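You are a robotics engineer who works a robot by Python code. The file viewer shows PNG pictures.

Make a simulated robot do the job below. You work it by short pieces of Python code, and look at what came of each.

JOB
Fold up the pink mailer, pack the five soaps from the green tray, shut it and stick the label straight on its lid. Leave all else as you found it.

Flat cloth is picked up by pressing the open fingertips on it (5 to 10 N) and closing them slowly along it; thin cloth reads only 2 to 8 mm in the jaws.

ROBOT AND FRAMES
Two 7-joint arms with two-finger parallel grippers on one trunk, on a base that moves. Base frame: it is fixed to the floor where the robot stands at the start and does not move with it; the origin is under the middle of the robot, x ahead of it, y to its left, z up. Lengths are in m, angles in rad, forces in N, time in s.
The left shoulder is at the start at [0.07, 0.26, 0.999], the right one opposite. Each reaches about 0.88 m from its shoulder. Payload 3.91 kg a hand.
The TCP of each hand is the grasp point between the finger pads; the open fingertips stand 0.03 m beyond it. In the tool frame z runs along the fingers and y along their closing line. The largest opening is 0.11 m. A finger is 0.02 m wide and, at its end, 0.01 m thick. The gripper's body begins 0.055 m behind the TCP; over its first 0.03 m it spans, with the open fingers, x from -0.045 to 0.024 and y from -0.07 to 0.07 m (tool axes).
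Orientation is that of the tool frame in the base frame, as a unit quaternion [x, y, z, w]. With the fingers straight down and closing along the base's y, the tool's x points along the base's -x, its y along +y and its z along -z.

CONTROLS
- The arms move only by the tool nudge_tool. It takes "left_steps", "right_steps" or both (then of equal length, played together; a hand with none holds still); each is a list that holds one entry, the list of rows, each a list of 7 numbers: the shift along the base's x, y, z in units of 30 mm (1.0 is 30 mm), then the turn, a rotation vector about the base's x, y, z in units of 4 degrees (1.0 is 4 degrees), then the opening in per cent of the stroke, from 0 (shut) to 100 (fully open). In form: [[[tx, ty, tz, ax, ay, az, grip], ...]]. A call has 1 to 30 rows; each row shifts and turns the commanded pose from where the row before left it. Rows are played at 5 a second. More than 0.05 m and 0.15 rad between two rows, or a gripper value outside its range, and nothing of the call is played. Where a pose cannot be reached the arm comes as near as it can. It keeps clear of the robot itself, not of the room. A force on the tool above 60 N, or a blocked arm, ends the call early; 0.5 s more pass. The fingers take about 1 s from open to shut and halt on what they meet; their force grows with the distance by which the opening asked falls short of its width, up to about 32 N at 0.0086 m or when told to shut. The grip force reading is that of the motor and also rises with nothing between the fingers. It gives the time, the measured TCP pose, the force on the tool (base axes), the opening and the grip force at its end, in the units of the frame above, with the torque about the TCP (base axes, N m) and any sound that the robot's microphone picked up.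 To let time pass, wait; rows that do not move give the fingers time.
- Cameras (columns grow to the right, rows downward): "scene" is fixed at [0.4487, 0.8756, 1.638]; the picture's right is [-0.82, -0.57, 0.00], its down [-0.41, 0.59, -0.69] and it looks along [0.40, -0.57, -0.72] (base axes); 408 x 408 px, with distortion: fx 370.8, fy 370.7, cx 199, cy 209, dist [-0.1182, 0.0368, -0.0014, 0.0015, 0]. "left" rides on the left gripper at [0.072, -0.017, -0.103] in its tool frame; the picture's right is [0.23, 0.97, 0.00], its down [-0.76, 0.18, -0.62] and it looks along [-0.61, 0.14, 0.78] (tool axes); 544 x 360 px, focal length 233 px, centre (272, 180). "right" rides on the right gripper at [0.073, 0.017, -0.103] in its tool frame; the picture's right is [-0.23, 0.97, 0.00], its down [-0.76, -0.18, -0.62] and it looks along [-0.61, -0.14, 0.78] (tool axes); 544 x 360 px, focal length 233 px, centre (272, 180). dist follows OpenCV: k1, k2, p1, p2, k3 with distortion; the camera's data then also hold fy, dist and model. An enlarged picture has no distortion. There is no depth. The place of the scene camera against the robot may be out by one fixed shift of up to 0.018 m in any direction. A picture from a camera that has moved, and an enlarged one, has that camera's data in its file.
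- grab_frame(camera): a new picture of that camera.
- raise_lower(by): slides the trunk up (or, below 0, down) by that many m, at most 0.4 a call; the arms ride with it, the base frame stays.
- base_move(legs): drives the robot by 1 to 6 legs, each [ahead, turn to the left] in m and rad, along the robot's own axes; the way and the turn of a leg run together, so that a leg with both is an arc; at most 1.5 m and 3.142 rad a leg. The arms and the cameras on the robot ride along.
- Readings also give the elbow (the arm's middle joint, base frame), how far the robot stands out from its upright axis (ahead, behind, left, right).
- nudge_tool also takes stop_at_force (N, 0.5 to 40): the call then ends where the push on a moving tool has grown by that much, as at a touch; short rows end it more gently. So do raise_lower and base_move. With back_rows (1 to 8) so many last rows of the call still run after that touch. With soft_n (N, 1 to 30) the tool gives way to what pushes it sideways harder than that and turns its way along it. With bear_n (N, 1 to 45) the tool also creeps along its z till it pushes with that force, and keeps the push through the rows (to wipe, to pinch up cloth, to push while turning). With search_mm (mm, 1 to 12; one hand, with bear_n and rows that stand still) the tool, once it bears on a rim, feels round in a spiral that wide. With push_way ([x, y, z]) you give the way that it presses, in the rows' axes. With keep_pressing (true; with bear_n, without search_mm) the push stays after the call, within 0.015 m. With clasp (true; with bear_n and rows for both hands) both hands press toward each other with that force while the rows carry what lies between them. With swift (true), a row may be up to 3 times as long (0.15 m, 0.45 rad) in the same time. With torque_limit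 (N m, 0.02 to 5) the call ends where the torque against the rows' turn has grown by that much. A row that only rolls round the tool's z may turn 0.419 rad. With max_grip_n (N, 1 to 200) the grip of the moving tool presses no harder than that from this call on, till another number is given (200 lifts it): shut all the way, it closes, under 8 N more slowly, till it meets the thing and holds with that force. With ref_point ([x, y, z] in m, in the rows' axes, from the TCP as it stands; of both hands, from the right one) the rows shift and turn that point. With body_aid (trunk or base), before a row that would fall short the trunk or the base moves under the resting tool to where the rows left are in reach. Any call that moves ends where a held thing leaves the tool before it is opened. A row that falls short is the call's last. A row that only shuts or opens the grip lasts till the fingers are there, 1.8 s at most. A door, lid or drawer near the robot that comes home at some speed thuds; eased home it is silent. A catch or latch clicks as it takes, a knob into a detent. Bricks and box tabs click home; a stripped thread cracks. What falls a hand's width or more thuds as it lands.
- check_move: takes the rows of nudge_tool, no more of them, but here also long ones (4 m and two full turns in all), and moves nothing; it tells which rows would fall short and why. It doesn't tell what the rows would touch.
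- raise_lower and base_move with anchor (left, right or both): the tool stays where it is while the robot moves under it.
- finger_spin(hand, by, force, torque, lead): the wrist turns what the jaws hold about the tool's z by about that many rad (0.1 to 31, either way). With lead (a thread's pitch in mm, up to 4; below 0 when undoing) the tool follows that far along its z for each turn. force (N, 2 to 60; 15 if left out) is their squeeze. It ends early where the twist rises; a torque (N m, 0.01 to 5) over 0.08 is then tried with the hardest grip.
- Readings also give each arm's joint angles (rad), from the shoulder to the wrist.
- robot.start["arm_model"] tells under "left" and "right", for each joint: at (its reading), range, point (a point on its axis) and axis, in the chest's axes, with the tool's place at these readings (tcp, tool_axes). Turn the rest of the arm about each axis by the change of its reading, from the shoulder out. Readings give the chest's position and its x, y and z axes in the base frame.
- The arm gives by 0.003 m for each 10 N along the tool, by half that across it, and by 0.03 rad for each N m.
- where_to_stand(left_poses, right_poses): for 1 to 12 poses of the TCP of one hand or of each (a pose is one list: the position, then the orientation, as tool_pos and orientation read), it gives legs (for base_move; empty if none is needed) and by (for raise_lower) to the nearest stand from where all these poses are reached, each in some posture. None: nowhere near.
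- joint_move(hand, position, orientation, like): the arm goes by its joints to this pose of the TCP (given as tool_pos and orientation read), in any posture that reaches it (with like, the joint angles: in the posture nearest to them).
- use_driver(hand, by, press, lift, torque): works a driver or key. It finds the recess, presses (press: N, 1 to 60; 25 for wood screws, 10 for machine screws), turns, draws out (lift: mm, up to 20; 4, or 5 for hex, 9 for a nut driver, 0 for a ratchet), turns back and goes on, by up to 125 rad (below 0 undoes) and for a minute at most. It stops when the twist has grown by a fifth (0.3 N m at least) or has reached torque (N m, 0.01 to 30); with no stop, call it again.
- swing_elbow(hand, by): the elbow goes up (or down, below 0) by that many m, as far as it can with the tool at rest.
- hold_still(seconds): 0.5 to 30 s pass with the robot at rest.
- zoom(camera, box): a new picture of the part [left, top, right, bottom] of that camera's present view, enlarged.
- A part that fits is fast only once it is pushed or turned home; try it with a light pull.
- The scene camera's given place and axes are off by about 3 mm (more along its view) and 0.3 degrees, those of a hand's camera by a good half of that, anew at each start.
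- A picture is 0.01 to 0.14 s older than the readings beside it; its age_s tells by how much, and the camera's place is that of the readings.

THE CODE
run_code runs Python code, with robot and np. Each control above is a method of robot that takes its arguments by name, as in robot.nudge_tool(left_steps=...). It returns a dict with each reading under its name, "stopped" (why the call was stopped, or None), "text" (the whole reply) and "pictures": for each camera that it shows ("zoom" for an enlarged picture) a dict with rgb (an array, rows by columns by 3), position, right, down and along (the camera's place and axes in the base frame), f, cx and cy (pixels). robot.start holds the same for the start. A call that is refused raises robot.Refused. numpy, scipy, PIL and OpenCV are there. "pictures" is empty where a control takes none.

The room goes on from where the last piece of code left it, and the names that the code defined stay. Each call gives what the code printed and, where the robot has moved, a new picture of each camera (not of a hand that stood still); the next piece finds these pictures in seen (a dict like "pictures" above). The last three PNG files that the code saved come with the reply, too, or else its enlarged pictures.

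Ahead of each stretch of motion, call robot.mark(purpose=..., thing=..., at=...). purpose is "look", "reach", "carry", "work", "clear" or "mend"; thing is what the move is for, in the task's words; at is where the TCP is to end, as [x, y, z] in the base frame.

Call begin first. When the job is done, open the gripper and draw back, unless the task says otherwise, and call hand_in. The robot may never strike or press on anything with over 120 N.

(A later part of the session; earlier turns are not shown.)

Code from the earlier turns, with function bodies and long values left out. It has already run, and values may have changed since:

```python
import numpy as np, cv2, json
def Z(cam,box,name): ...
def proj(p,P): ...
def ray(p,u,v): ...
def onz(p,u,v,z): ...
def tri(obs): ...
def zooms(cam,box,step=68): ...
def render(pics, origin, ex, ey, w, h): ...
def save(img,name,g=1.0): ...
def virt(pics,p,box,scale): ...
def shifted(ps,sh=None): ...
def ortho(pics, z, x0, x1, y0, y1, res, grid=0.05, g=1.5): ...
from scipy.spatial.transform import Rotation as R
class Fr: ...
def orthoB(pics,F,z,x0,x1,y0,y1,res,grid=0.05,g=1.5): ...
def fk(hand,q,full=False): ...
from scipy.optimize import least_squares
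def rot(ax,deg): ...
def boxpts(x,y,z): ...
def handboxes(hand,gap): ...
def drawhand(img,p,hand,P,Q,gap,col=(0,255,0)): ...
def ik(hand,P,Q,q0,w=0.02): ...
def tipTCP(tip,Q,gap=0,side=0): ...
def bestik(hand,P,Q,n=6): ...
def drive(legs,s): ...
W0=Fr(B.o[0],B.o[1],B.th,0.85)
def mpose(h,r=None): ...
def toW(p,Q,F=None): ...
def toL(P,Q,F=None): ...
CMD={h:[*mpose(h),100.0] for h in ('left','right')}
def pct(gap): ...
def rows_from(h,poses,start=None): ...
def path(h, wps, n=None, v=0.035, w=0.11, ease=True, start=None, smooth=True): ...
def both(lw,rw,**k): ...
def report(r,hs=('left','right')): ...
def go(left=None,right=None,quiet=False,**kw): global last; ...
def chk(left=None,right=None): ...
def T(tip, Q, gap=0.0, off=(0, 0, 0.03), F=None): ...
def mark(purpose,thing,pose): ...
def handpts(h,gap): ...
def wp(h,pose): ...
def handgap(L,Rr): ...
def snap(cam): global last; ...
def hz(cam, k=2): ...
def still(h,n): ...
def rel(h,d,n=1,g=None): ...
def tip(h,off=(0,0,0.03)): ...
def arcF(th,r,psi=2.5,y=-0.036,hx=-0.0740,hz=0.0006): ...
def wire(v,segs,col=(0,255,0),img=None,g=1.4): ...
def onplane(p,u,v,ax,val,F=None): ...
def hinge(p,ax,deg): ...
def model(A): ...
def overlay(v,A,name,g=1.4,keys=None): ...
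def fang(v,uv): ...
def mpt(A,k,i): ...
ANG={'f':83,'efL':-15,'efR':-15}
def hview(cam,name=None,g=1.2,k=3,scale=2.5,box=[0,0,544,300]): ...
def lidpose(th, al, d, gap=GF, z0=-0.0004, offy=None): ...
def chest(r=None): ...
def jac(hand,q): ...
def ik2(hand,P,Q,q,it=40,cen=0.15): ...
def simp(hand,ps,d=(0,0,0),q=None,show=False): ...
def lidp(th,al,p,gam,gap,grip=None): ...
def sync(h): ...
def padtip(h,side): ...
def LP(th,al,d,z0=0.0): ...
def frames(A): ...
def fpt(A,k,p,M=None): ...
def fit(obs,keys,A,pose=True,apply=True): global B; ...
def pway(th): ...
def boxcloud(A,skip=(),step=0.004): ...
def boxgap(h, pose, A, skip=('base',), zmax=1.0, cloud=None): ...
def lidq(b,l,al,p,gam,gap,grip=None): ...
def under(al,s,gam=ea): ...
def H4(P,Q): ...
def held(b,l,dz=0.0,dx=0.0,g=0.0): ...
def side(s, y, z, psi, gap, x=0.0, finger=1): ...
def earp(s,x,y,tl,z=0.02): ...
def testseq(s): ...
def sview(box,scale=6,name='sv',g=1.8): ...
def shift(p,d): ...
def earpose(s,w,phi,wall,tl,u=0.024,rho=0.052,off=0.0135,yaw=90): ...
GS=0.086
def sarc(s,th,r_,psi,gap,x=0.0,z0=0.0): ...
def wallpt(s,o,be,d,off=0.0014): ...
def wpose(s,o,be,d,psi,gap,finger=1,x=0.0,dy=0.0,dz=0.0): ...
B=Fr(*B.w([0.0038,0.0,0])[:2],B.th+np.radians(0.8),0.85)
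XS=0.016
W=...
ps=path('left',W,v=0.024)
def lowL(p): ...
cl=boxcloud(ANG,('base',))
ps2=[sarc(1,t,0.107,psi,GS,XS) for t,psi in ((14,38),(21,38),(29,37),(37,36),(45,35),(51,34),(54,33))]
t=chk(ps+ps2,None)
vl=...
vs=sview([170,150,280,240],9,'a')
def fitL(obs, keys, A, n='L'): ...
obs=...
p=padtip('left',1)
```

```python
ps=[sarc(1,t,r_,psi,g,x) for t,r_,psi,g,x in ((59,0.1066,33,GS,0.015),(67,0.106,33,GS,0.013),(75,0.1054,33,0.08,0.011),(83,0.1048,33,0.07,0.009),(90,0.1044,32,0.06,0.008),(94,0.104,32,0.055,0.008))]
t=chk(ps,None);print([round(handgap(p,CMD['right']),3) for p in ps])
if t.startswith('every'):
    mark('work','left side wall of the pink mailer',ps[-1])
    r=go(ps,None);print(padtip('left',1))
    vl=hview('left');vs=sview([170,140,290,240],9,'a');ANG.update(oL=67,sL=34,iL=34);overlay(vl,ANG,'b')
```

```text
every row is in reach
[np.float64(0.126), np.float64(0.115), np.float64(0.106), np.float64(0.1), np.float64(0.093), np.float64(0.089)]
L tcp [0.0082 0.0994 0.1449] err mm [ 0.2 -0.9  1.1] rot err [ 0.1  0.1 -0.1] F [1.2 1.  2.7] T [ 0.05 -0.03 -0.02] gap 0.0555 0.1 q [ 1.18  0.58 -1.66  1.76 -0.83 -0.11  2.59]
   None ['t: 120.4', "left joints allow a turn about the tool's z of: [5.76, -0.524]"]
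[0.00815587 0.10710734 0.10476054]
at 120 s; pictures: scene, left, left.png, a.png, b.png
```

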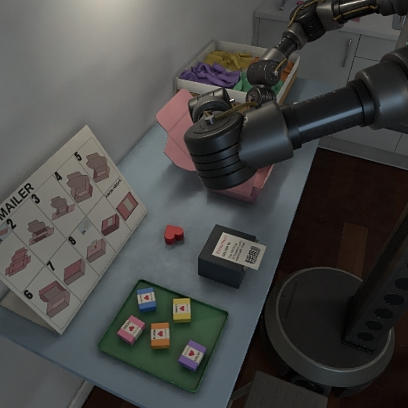

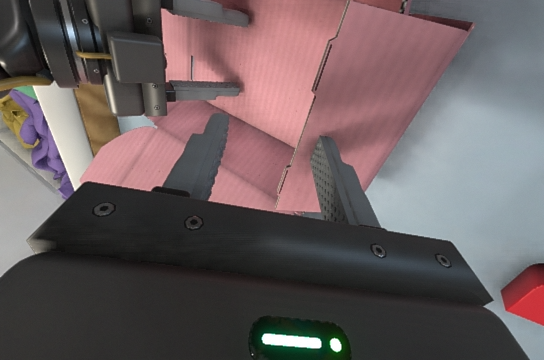

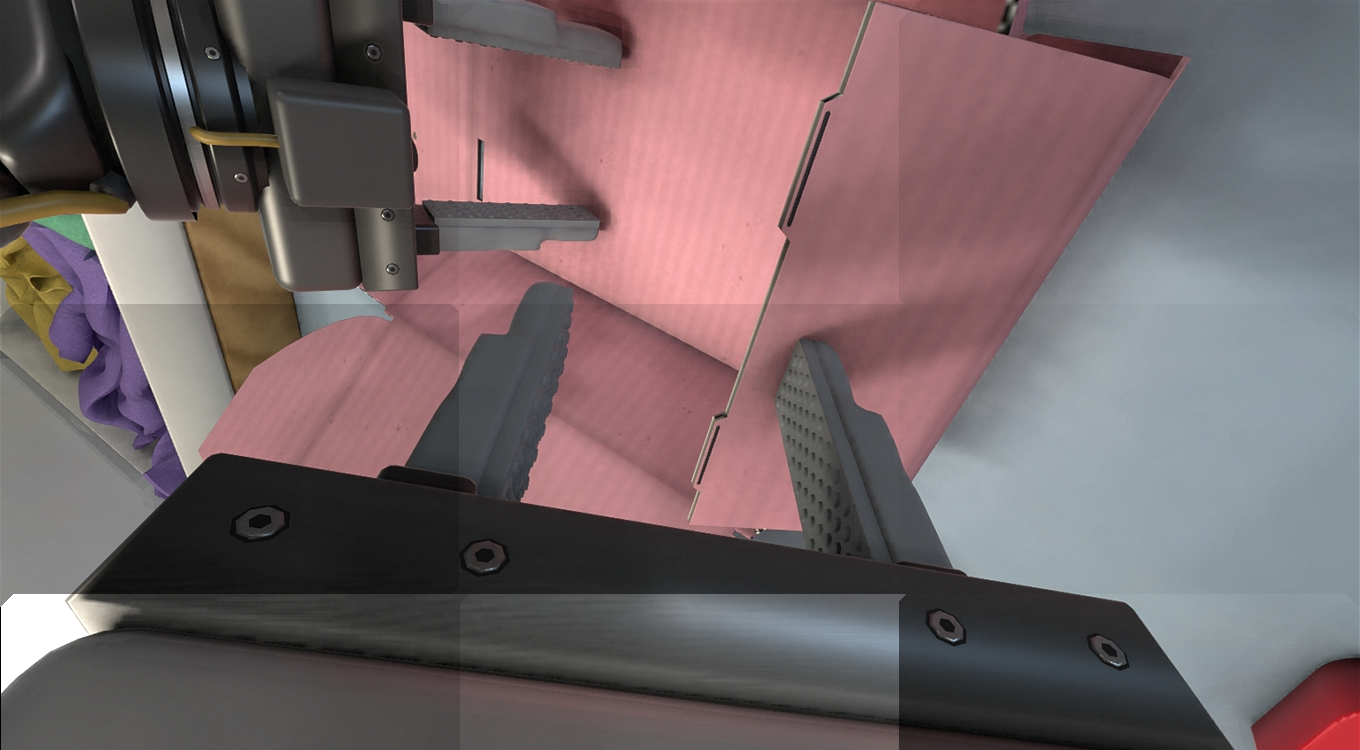

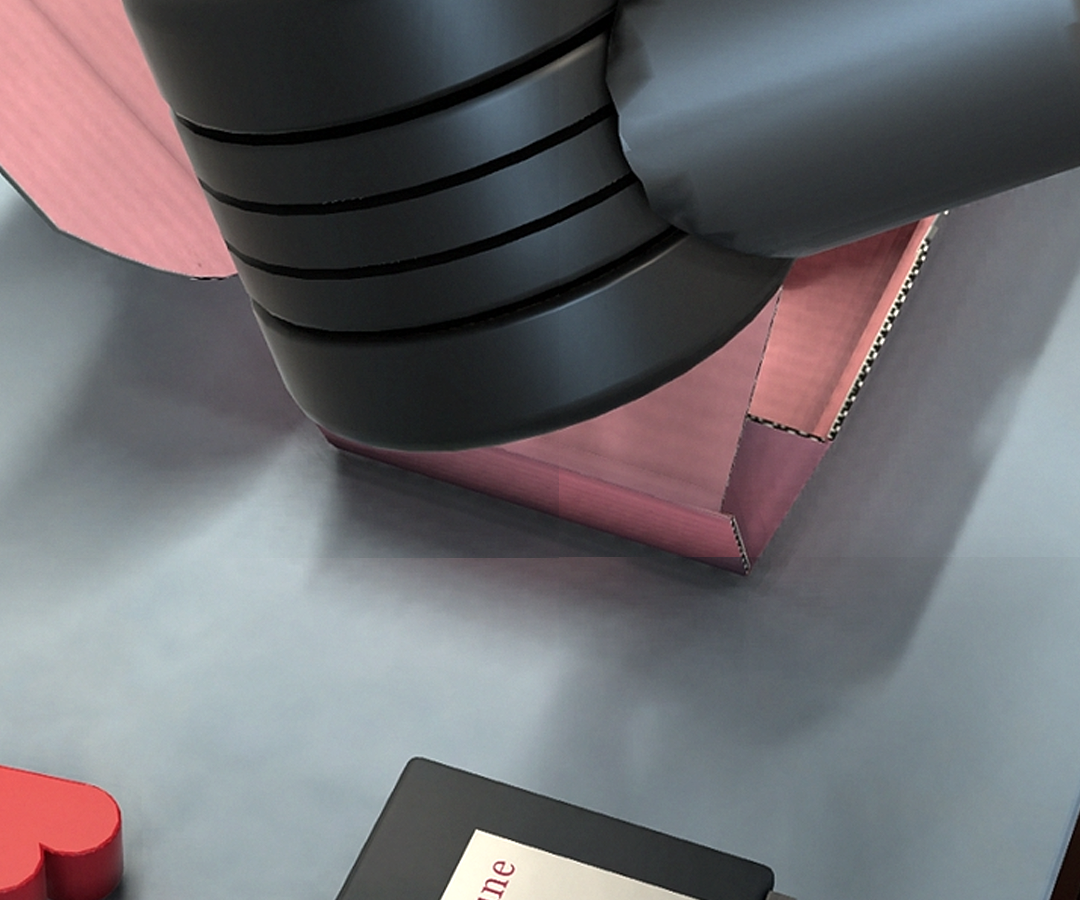

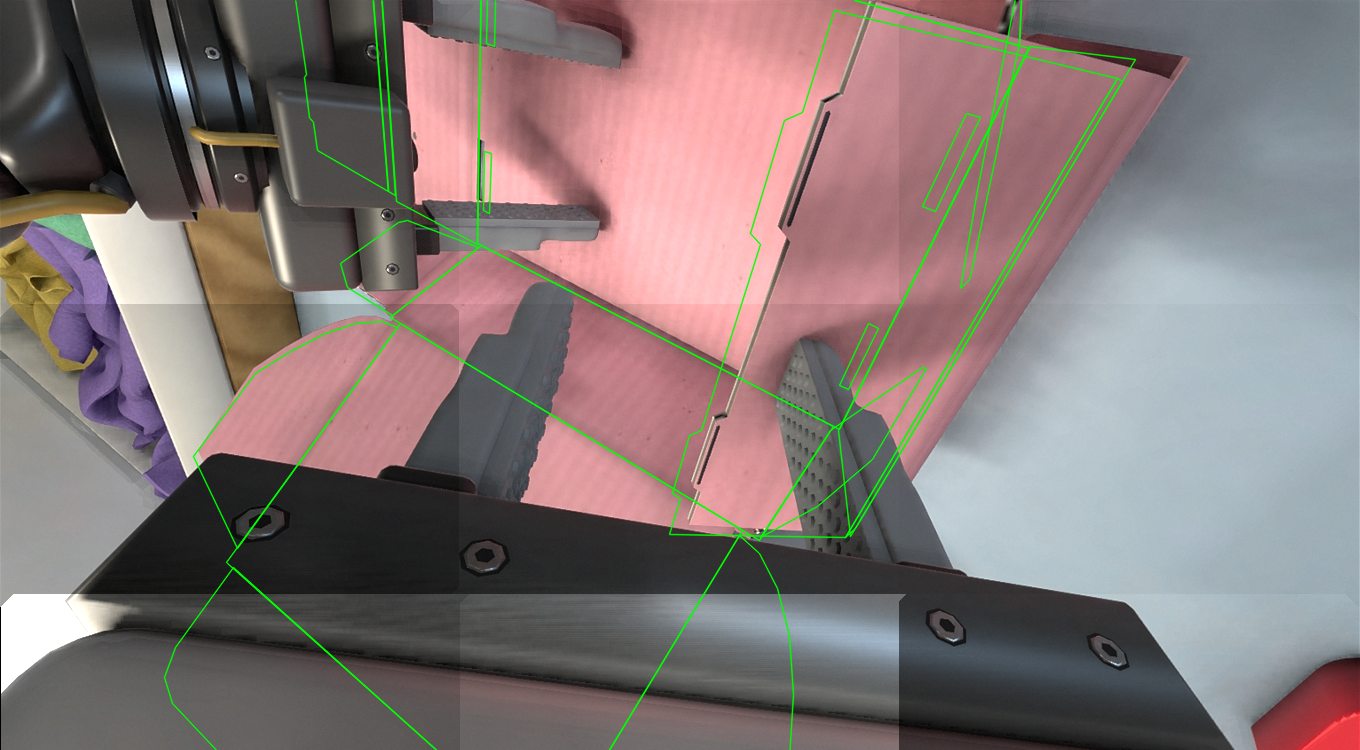

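```python
GW=0.108
W=[sarc(1,t,r_,psi,g,0.008) for t,r_,psi,g in ((80,0.101,36,0.075),(65,0.097,42,0.095),(50,0.091,48,GW),(35,0.087,53,GW),(25,0.079,55,GW),(24,0.068,55,GW),(26,0.060,55,GW))]
ps=path('left',W,v=0.019)
ps2=[sarc(1,t,0.060,psi,GW,0.006) for t,psi in ((33,55),(43,55),(54,56),(65,57),(75,58),(83,59),(87,60),(89,60),(89,60))]
print([lowL(p) for p in ps],[round(handgap(p,CMD['right']),3) for p in ps2[::2]],simp('left',ps+ps2)[:2]);t=chk(ps+ps2,None)
if t.startswith('every'):
    mark('work','left side wall of the pink mailer',ps2[-1])
    r=go(ps+ps2,None);print(padtip('left',1))
    vl=hview('left');vs=sview([170,130,290,230],9,'a');ANG.update(oL=90,sL=21,iL=21,efL=90,ebL=90);overlay(vl,ANG,'b')
```

```text
[None, np.float64(0.282), np.float64(0.239), np.float64(0.208), np.float64(0.158), np.float64(0.133), np.float64(0.11), np.float64(0.114), np.float64(0.116)] [np.float64(0.132), np.float64(0.122), np.float64(0.11), np.float64(0.104), np.float64(0.102)] (np.float64(0.0), np.float64(0.488))
every row is in reach
L tcp [0.0058 0.114  0.1219] err mm [-0.2 -1.   0.1] rot err [ 0.4 -0.2 -0.1] F [-1.5  2.6  1. ] T [ 0.16  0.01 -0.03] gap 0.1086 1.4 q [ 0.91  0.71 -1.55  1.58 -0.46  0.34  2.25]
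   None ['t: 124.1', "left joints allow a turn about the tool's z of: [5.585, -0.873]"]
[0.00603698 0.1156043  0.05988387]
at 124 s; pictures: scene, left, left.png, a.png, b.png
```

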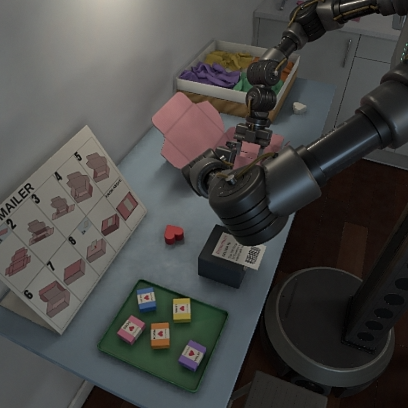

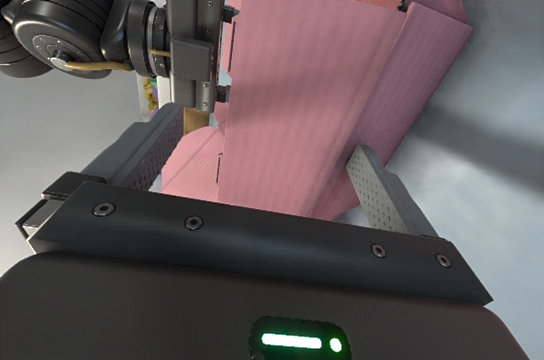

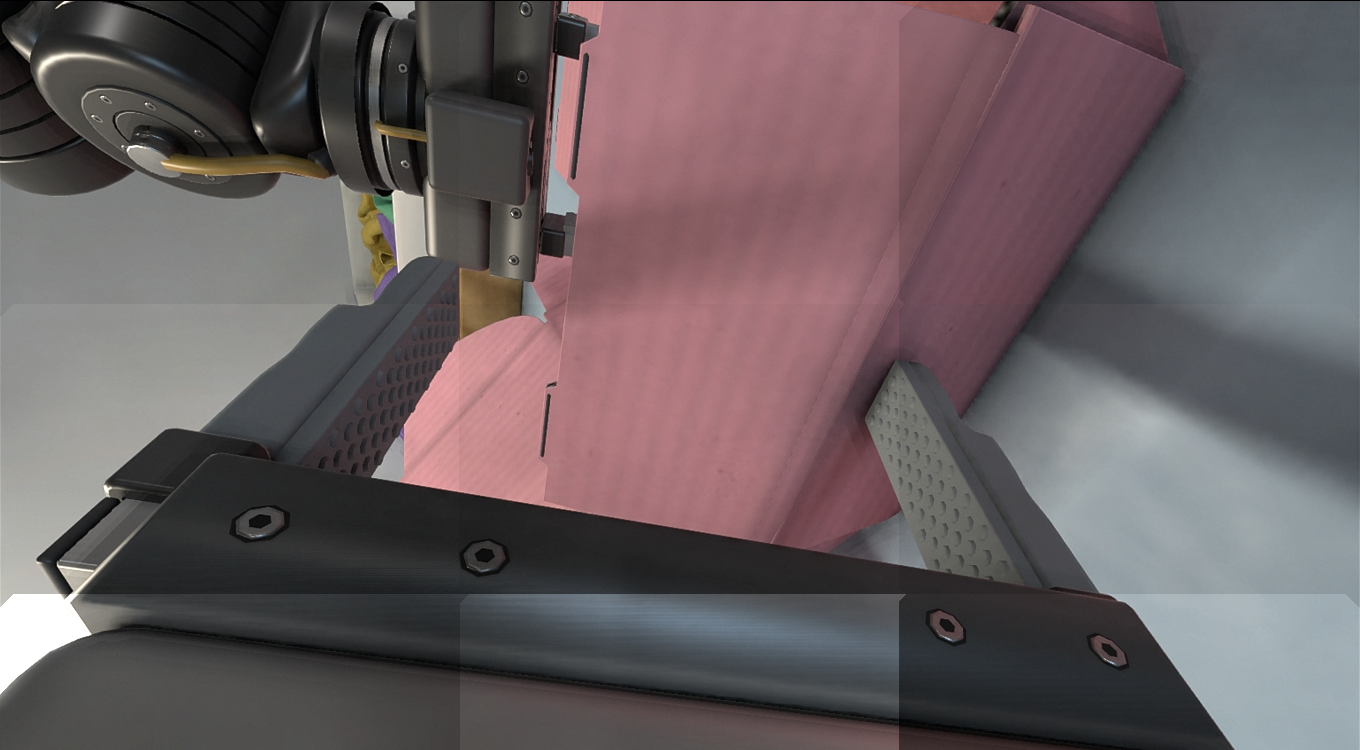

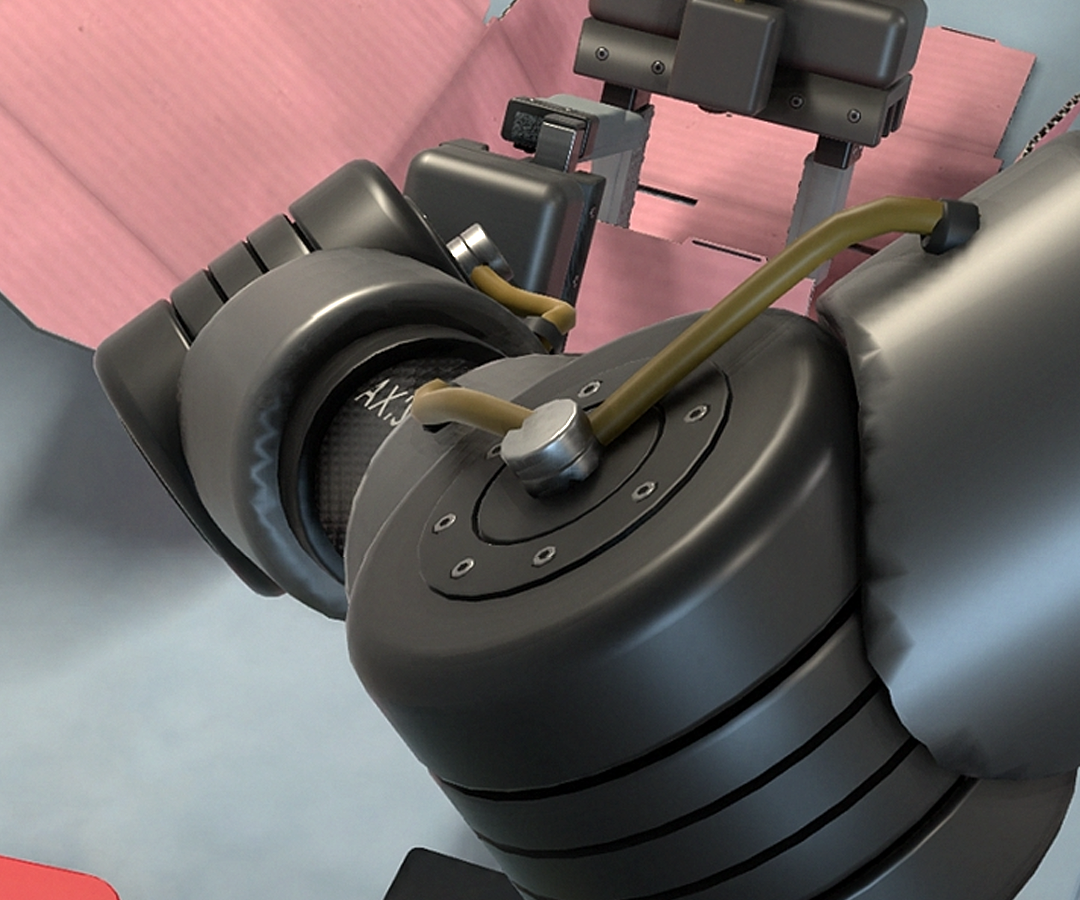

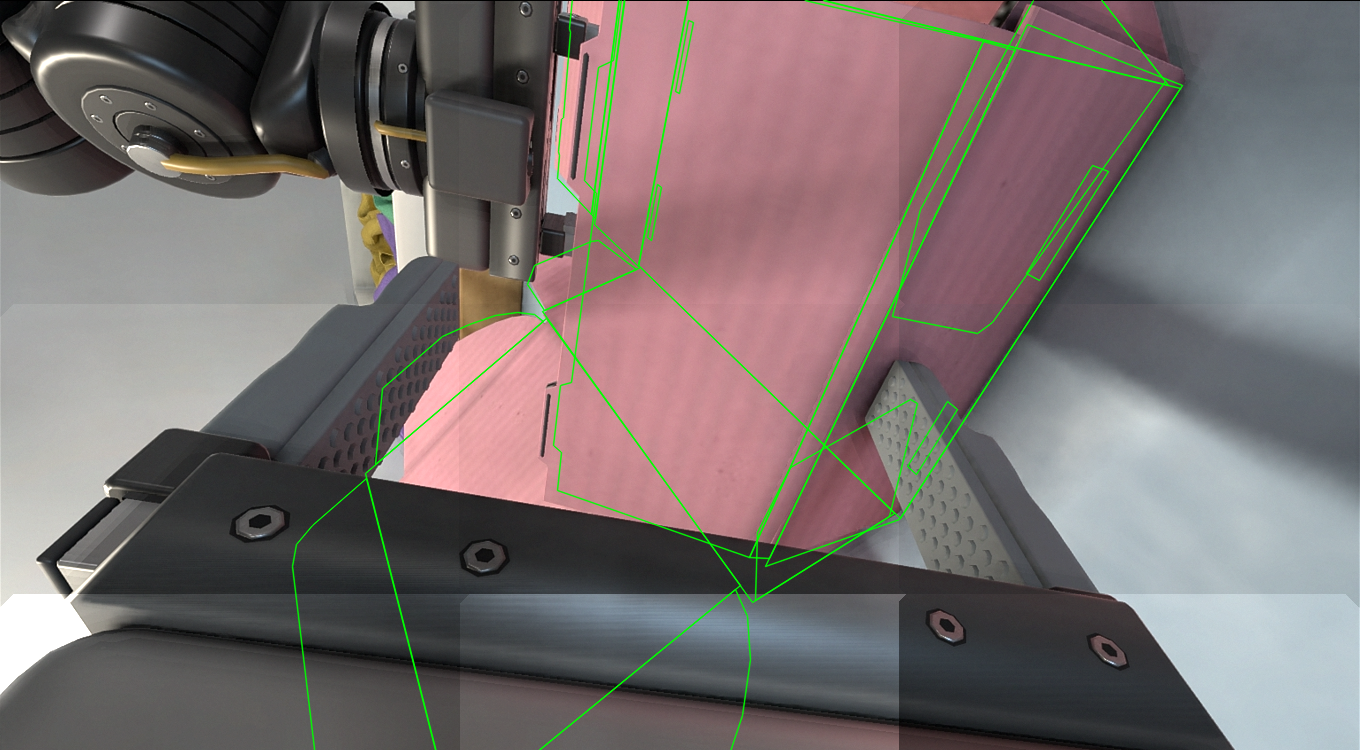

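```python
def roll(s,be,d,zA,yA=0.1160,x=0.006,o=90,squeeze=0.0):
    y,z=wallpt(s,o,be,d)
    psi=np.degrees(np.arctan2(z-zA,yA-y));gap=np.hypot(z-zA,yA-y)-squeeze
    return side(s,yA,zA,psi,gap,x),psi,gap
for be in (45,60,75,90,105,120,135,150,165,180): print(be,np.round(wallpt(1,90,be,0.042),4))
def lidang():
    v=sview([135,85,215,185],8,'-');return v
ps=[side(1,0.116,0.060,psi,g,0.006) for psi,g in ((60,0.098),(60,0.086),(59,0.076),(57,0.069))]
ps+=[roll(1,be,0.043,zA)[0] for be,zA in ((46,0.06),(54,0.06),(62,0.0595),(70,0.059),(78,0.058),(85,0.057),(90,0.056),(90,0.056))]
print([round(np.degrees(R.from_matrix(a[1]@b[1].T).magnitude()),1) for a,b in zip(ps[:-1],ps[1:])],[round(handgap(p,CMD['right']),3) for p in ps[::2]]);t=chk(ps,None)
if t.startswith('every'):
    mark('work','left inner wall of the pink mailer',ps[-1])
    r=go(ps,None);print(padtip('left',1),padtip('left',-1))
    vl=hview('left');vs=sview([140,80,300,235],6,'-');ANG.update(oL=90,sL=45,iL=45,b=80);overlay(vl,ANG,'b');overlay(vs,ANG,'a')
```

```text
45 [0.0836 0.1067]
60 [0.0758 0.0978]
75 [0.0705 0.0873]
90 [0.0681 0.0758]
105 [0.0685 0.0642]
120 [0.0719 0.0532]
135 [0.0778 0.0435]
150 [0.086  0.0356]
165 [0.0958 0.0302]
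180 [0.1066 0.0275]
[np.float64(0.0), np.float64(1.0), np.float64(2.0), np.float64(2.7), np.float64(6.4), np.float64(6.1), np.float64(6.1), np.float64(5.7), np.float64(4.8), np.float64(3.1), np.float64(0.0)] [np.float64(0.103), np.float64(0.107), np.float64(0.111), np.float64(0.102), np.float64(0.098), np.float64(0.098)]
every row is in reach
L tcp [0.0066 0.0956 0.1009] err mm [ 0.6 -7.2  7.2] rot err [-1.1 -0.2 -0.2] F [-1.4 -4.3 12.3] T [-0.55  0.07 -0.04] gap 0.0539 4.8 q [ 1.16  0.48 -1.72  1.66 -0.88 -0.2   2.6 ]
   None ['t: 127.1', "left joints allow a turn about the tool's z of: [5.934, -0.524]"]
[0.0068181  0.10852375 0.06271451] [0.00653986 0.0589747  0.08392828]
at 127 s; pictures: scene, left, left.png, b.png, a.png
```

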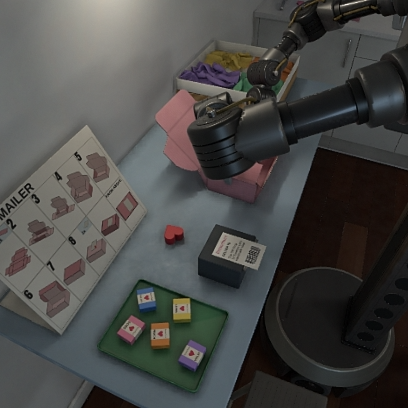

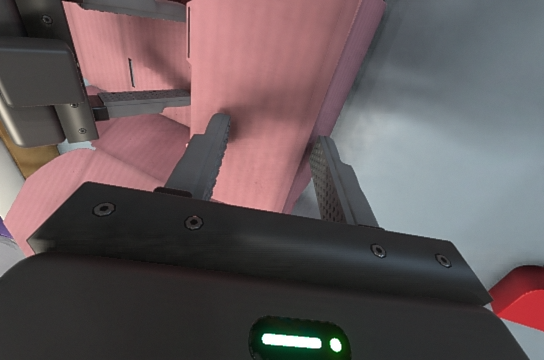

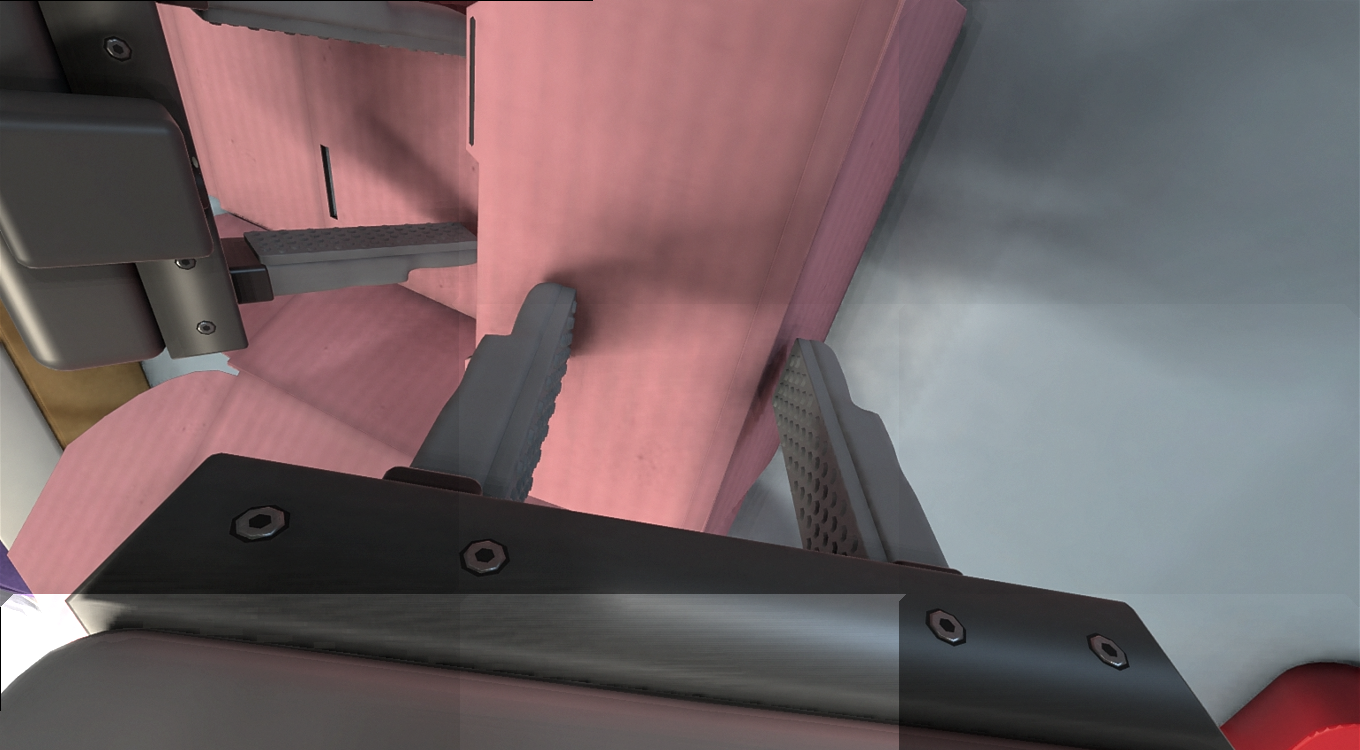

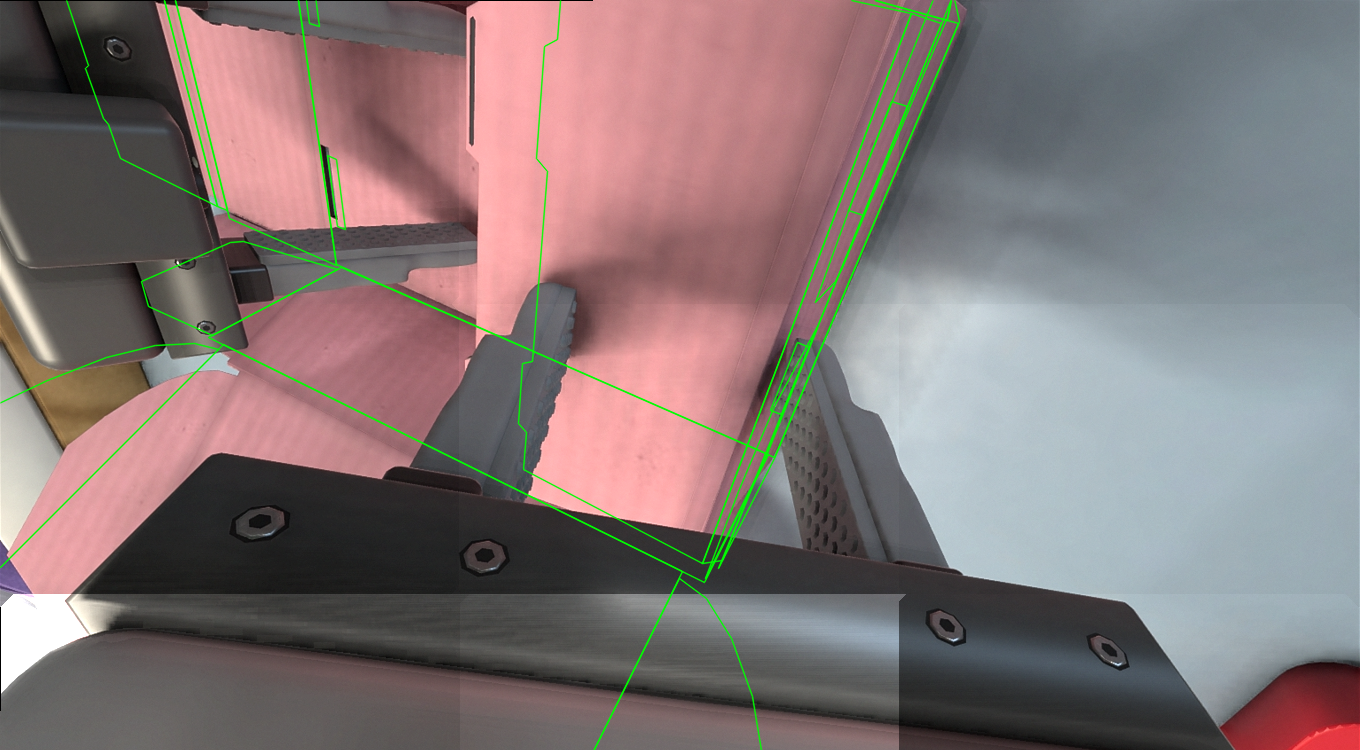

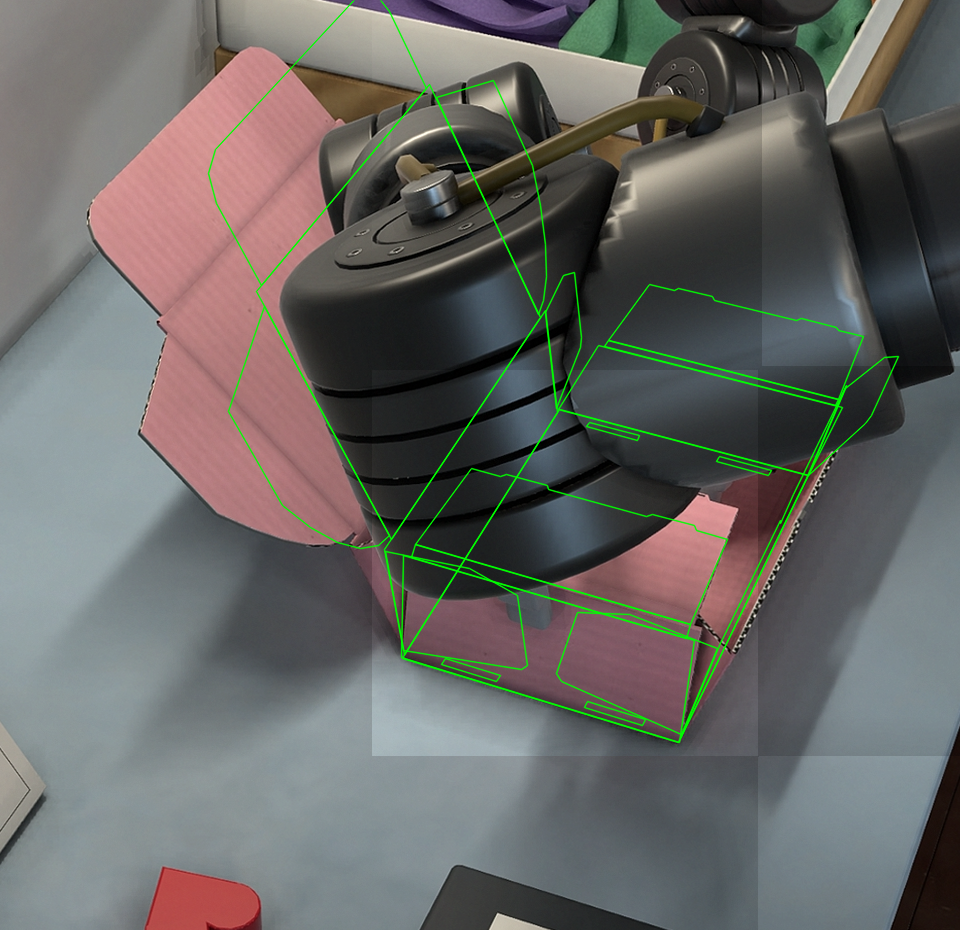

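```python
ps=[roll(1,be,0.043,zA,yA)[0] for be,zA,yA in ((80,0.058,0.117),(68,0.059,0.119),(56,0.060,0.122))]
ps+=path('left',[side(1,0.130,0.058,54,0.085,0.006),sarc(1,58,0.060,54,0.10,0.006),sarc(1,40,0.060,54,GW,0.006),sarc(1,35,0.061,54,GW,0.006)],v=0.014,start=ps[-1])
t=chk(ps,None)
if t.startswith('every'):
    mark('mend','left side wall of the pink mailer',ps[-1])
    r=go(ps,None);print(padtip('left',1))
    vl=hview('left');vs=sview([140,80,300,235],6,'-');ANG.update(oL=47,sL=25,iL=25,b=66,efL=75,ebL=72);overlay(vl,ANG,'b');overlay(vs,ANG,'a')
```

```text
every row is in reach
L tcp [0.0059 0.1547 0.097 ] err mm [-0.1 -2.8  0.7] rot err [-0.2 -0.2 -0. ] F [0.2 0.4 0.3] T [0.03 0.   0.02] gap 0.1081 0.1 q [ 0.94  0.75 -1.62  1.54 -0.48  0.33  2.22]
   None ['t: 129.2', "left joints allow a turn about the tool's z of: [5.585, -0.873]"]
[0.00611862 0.16205244 0.03561668]
at 129 s; pictures: scene, left, left.png, b.png, a.png
```

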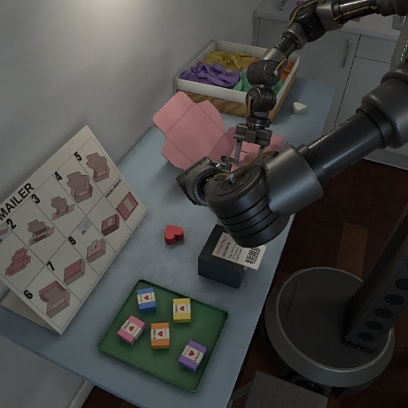

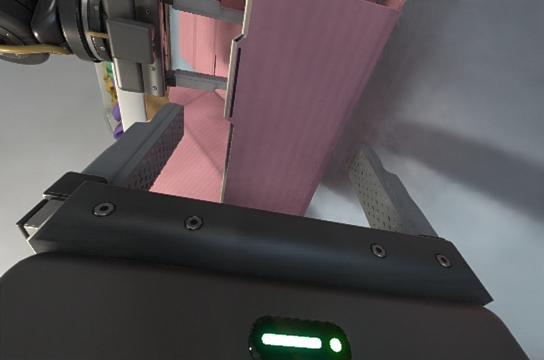

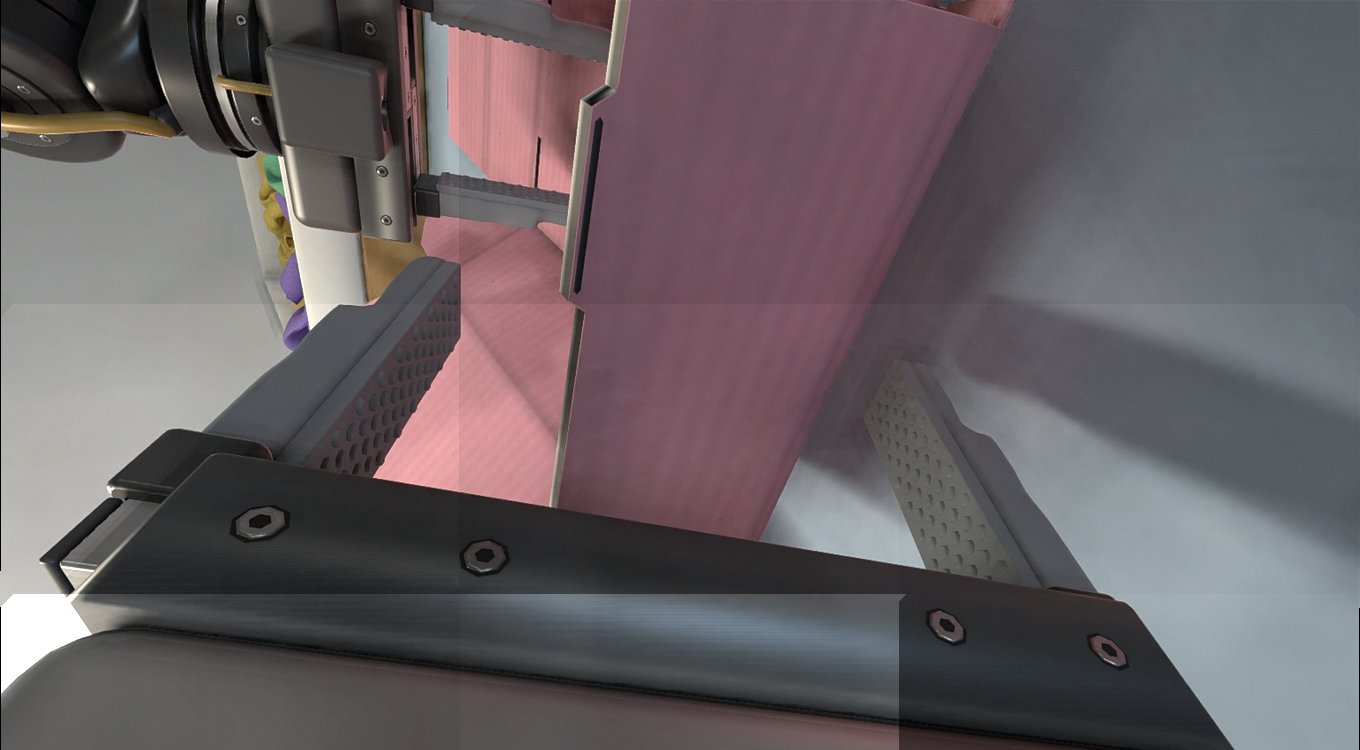

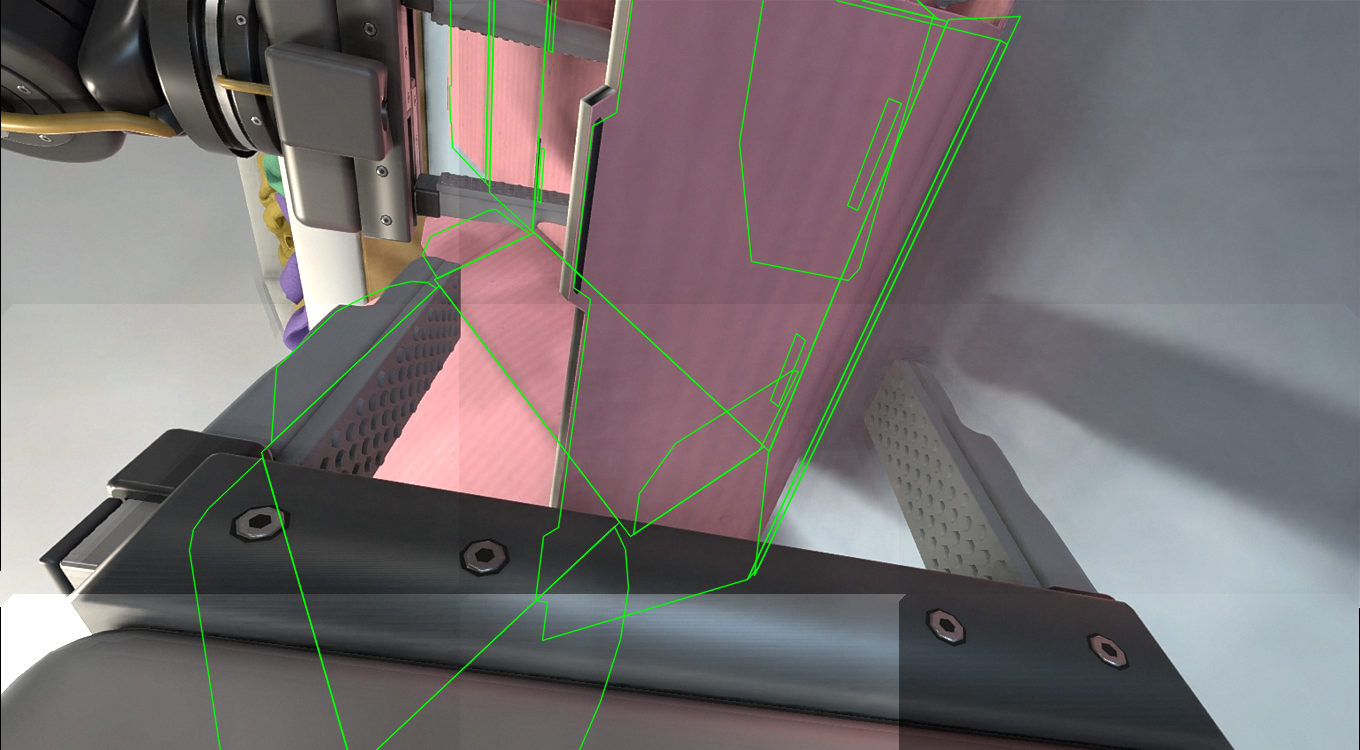

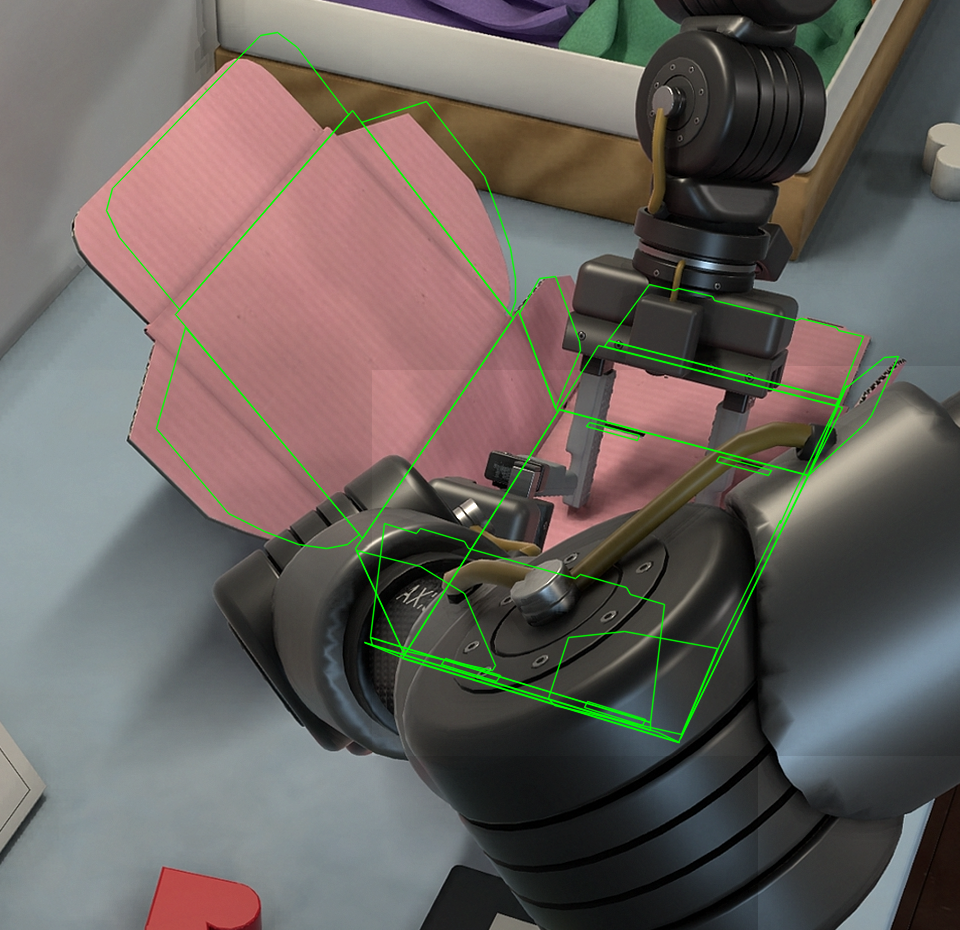

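```python
print(ANG)
print(CMD)
v=sview([60,60,340,340],4,'s.png') if False else None
```

```text
{'f': 80, 'efL': 75, 'efR': -15, 'b': 66, 'l': -19, 'dR': 0, 'ebL': 72, 'ebR': -8, 'oL': 47, 'sL': 25, 'iL': 25, 'be': np.float64(66.63862975251953)}
{'left': [array([0.82603741, 0.20381905, 0.94630864]), array([[-0.98222188, -0.11034122,  0.15187166],
       [-0.18772369,  0.57733553, -0.79463419],
       [ 0.        , -0.80901699, -0.58778525]]), 98.18181818181819], 'right': [array([0.859 , 0.0025, 0.884 ]), array([[ 1.83910292e-01, -9.79194790e-01, -8.57587774e-02],
       [-8.87451863e-01, -2.02922555e-01,  4.13825600e-01],
       [-4.22618262e-01,  2.77555756e-17, -9.06307787e-01]]), 54.54545454545454]}
at 129 s; pictures: none, as the robot has not moved
```

```python
g0=robot.grab_frame(camera='scene')['pictures']['scene']
c=proj(dict(g0),B.w(np.array([0.08,0,0.05])));print(c)
```

```text
[[221.65033335 155.6299617 ]]
at 129 s; pictures: none, as the robot has not moved
```

```python
v=sview([140,80,320,250],5,'-')
save(v['rgb'],'s1',1.8)
vr=hview('right','r1');vl=hview('left','l1')
```

```text
at 129 s; pictures: s1.png, r1.png, l1.png
```

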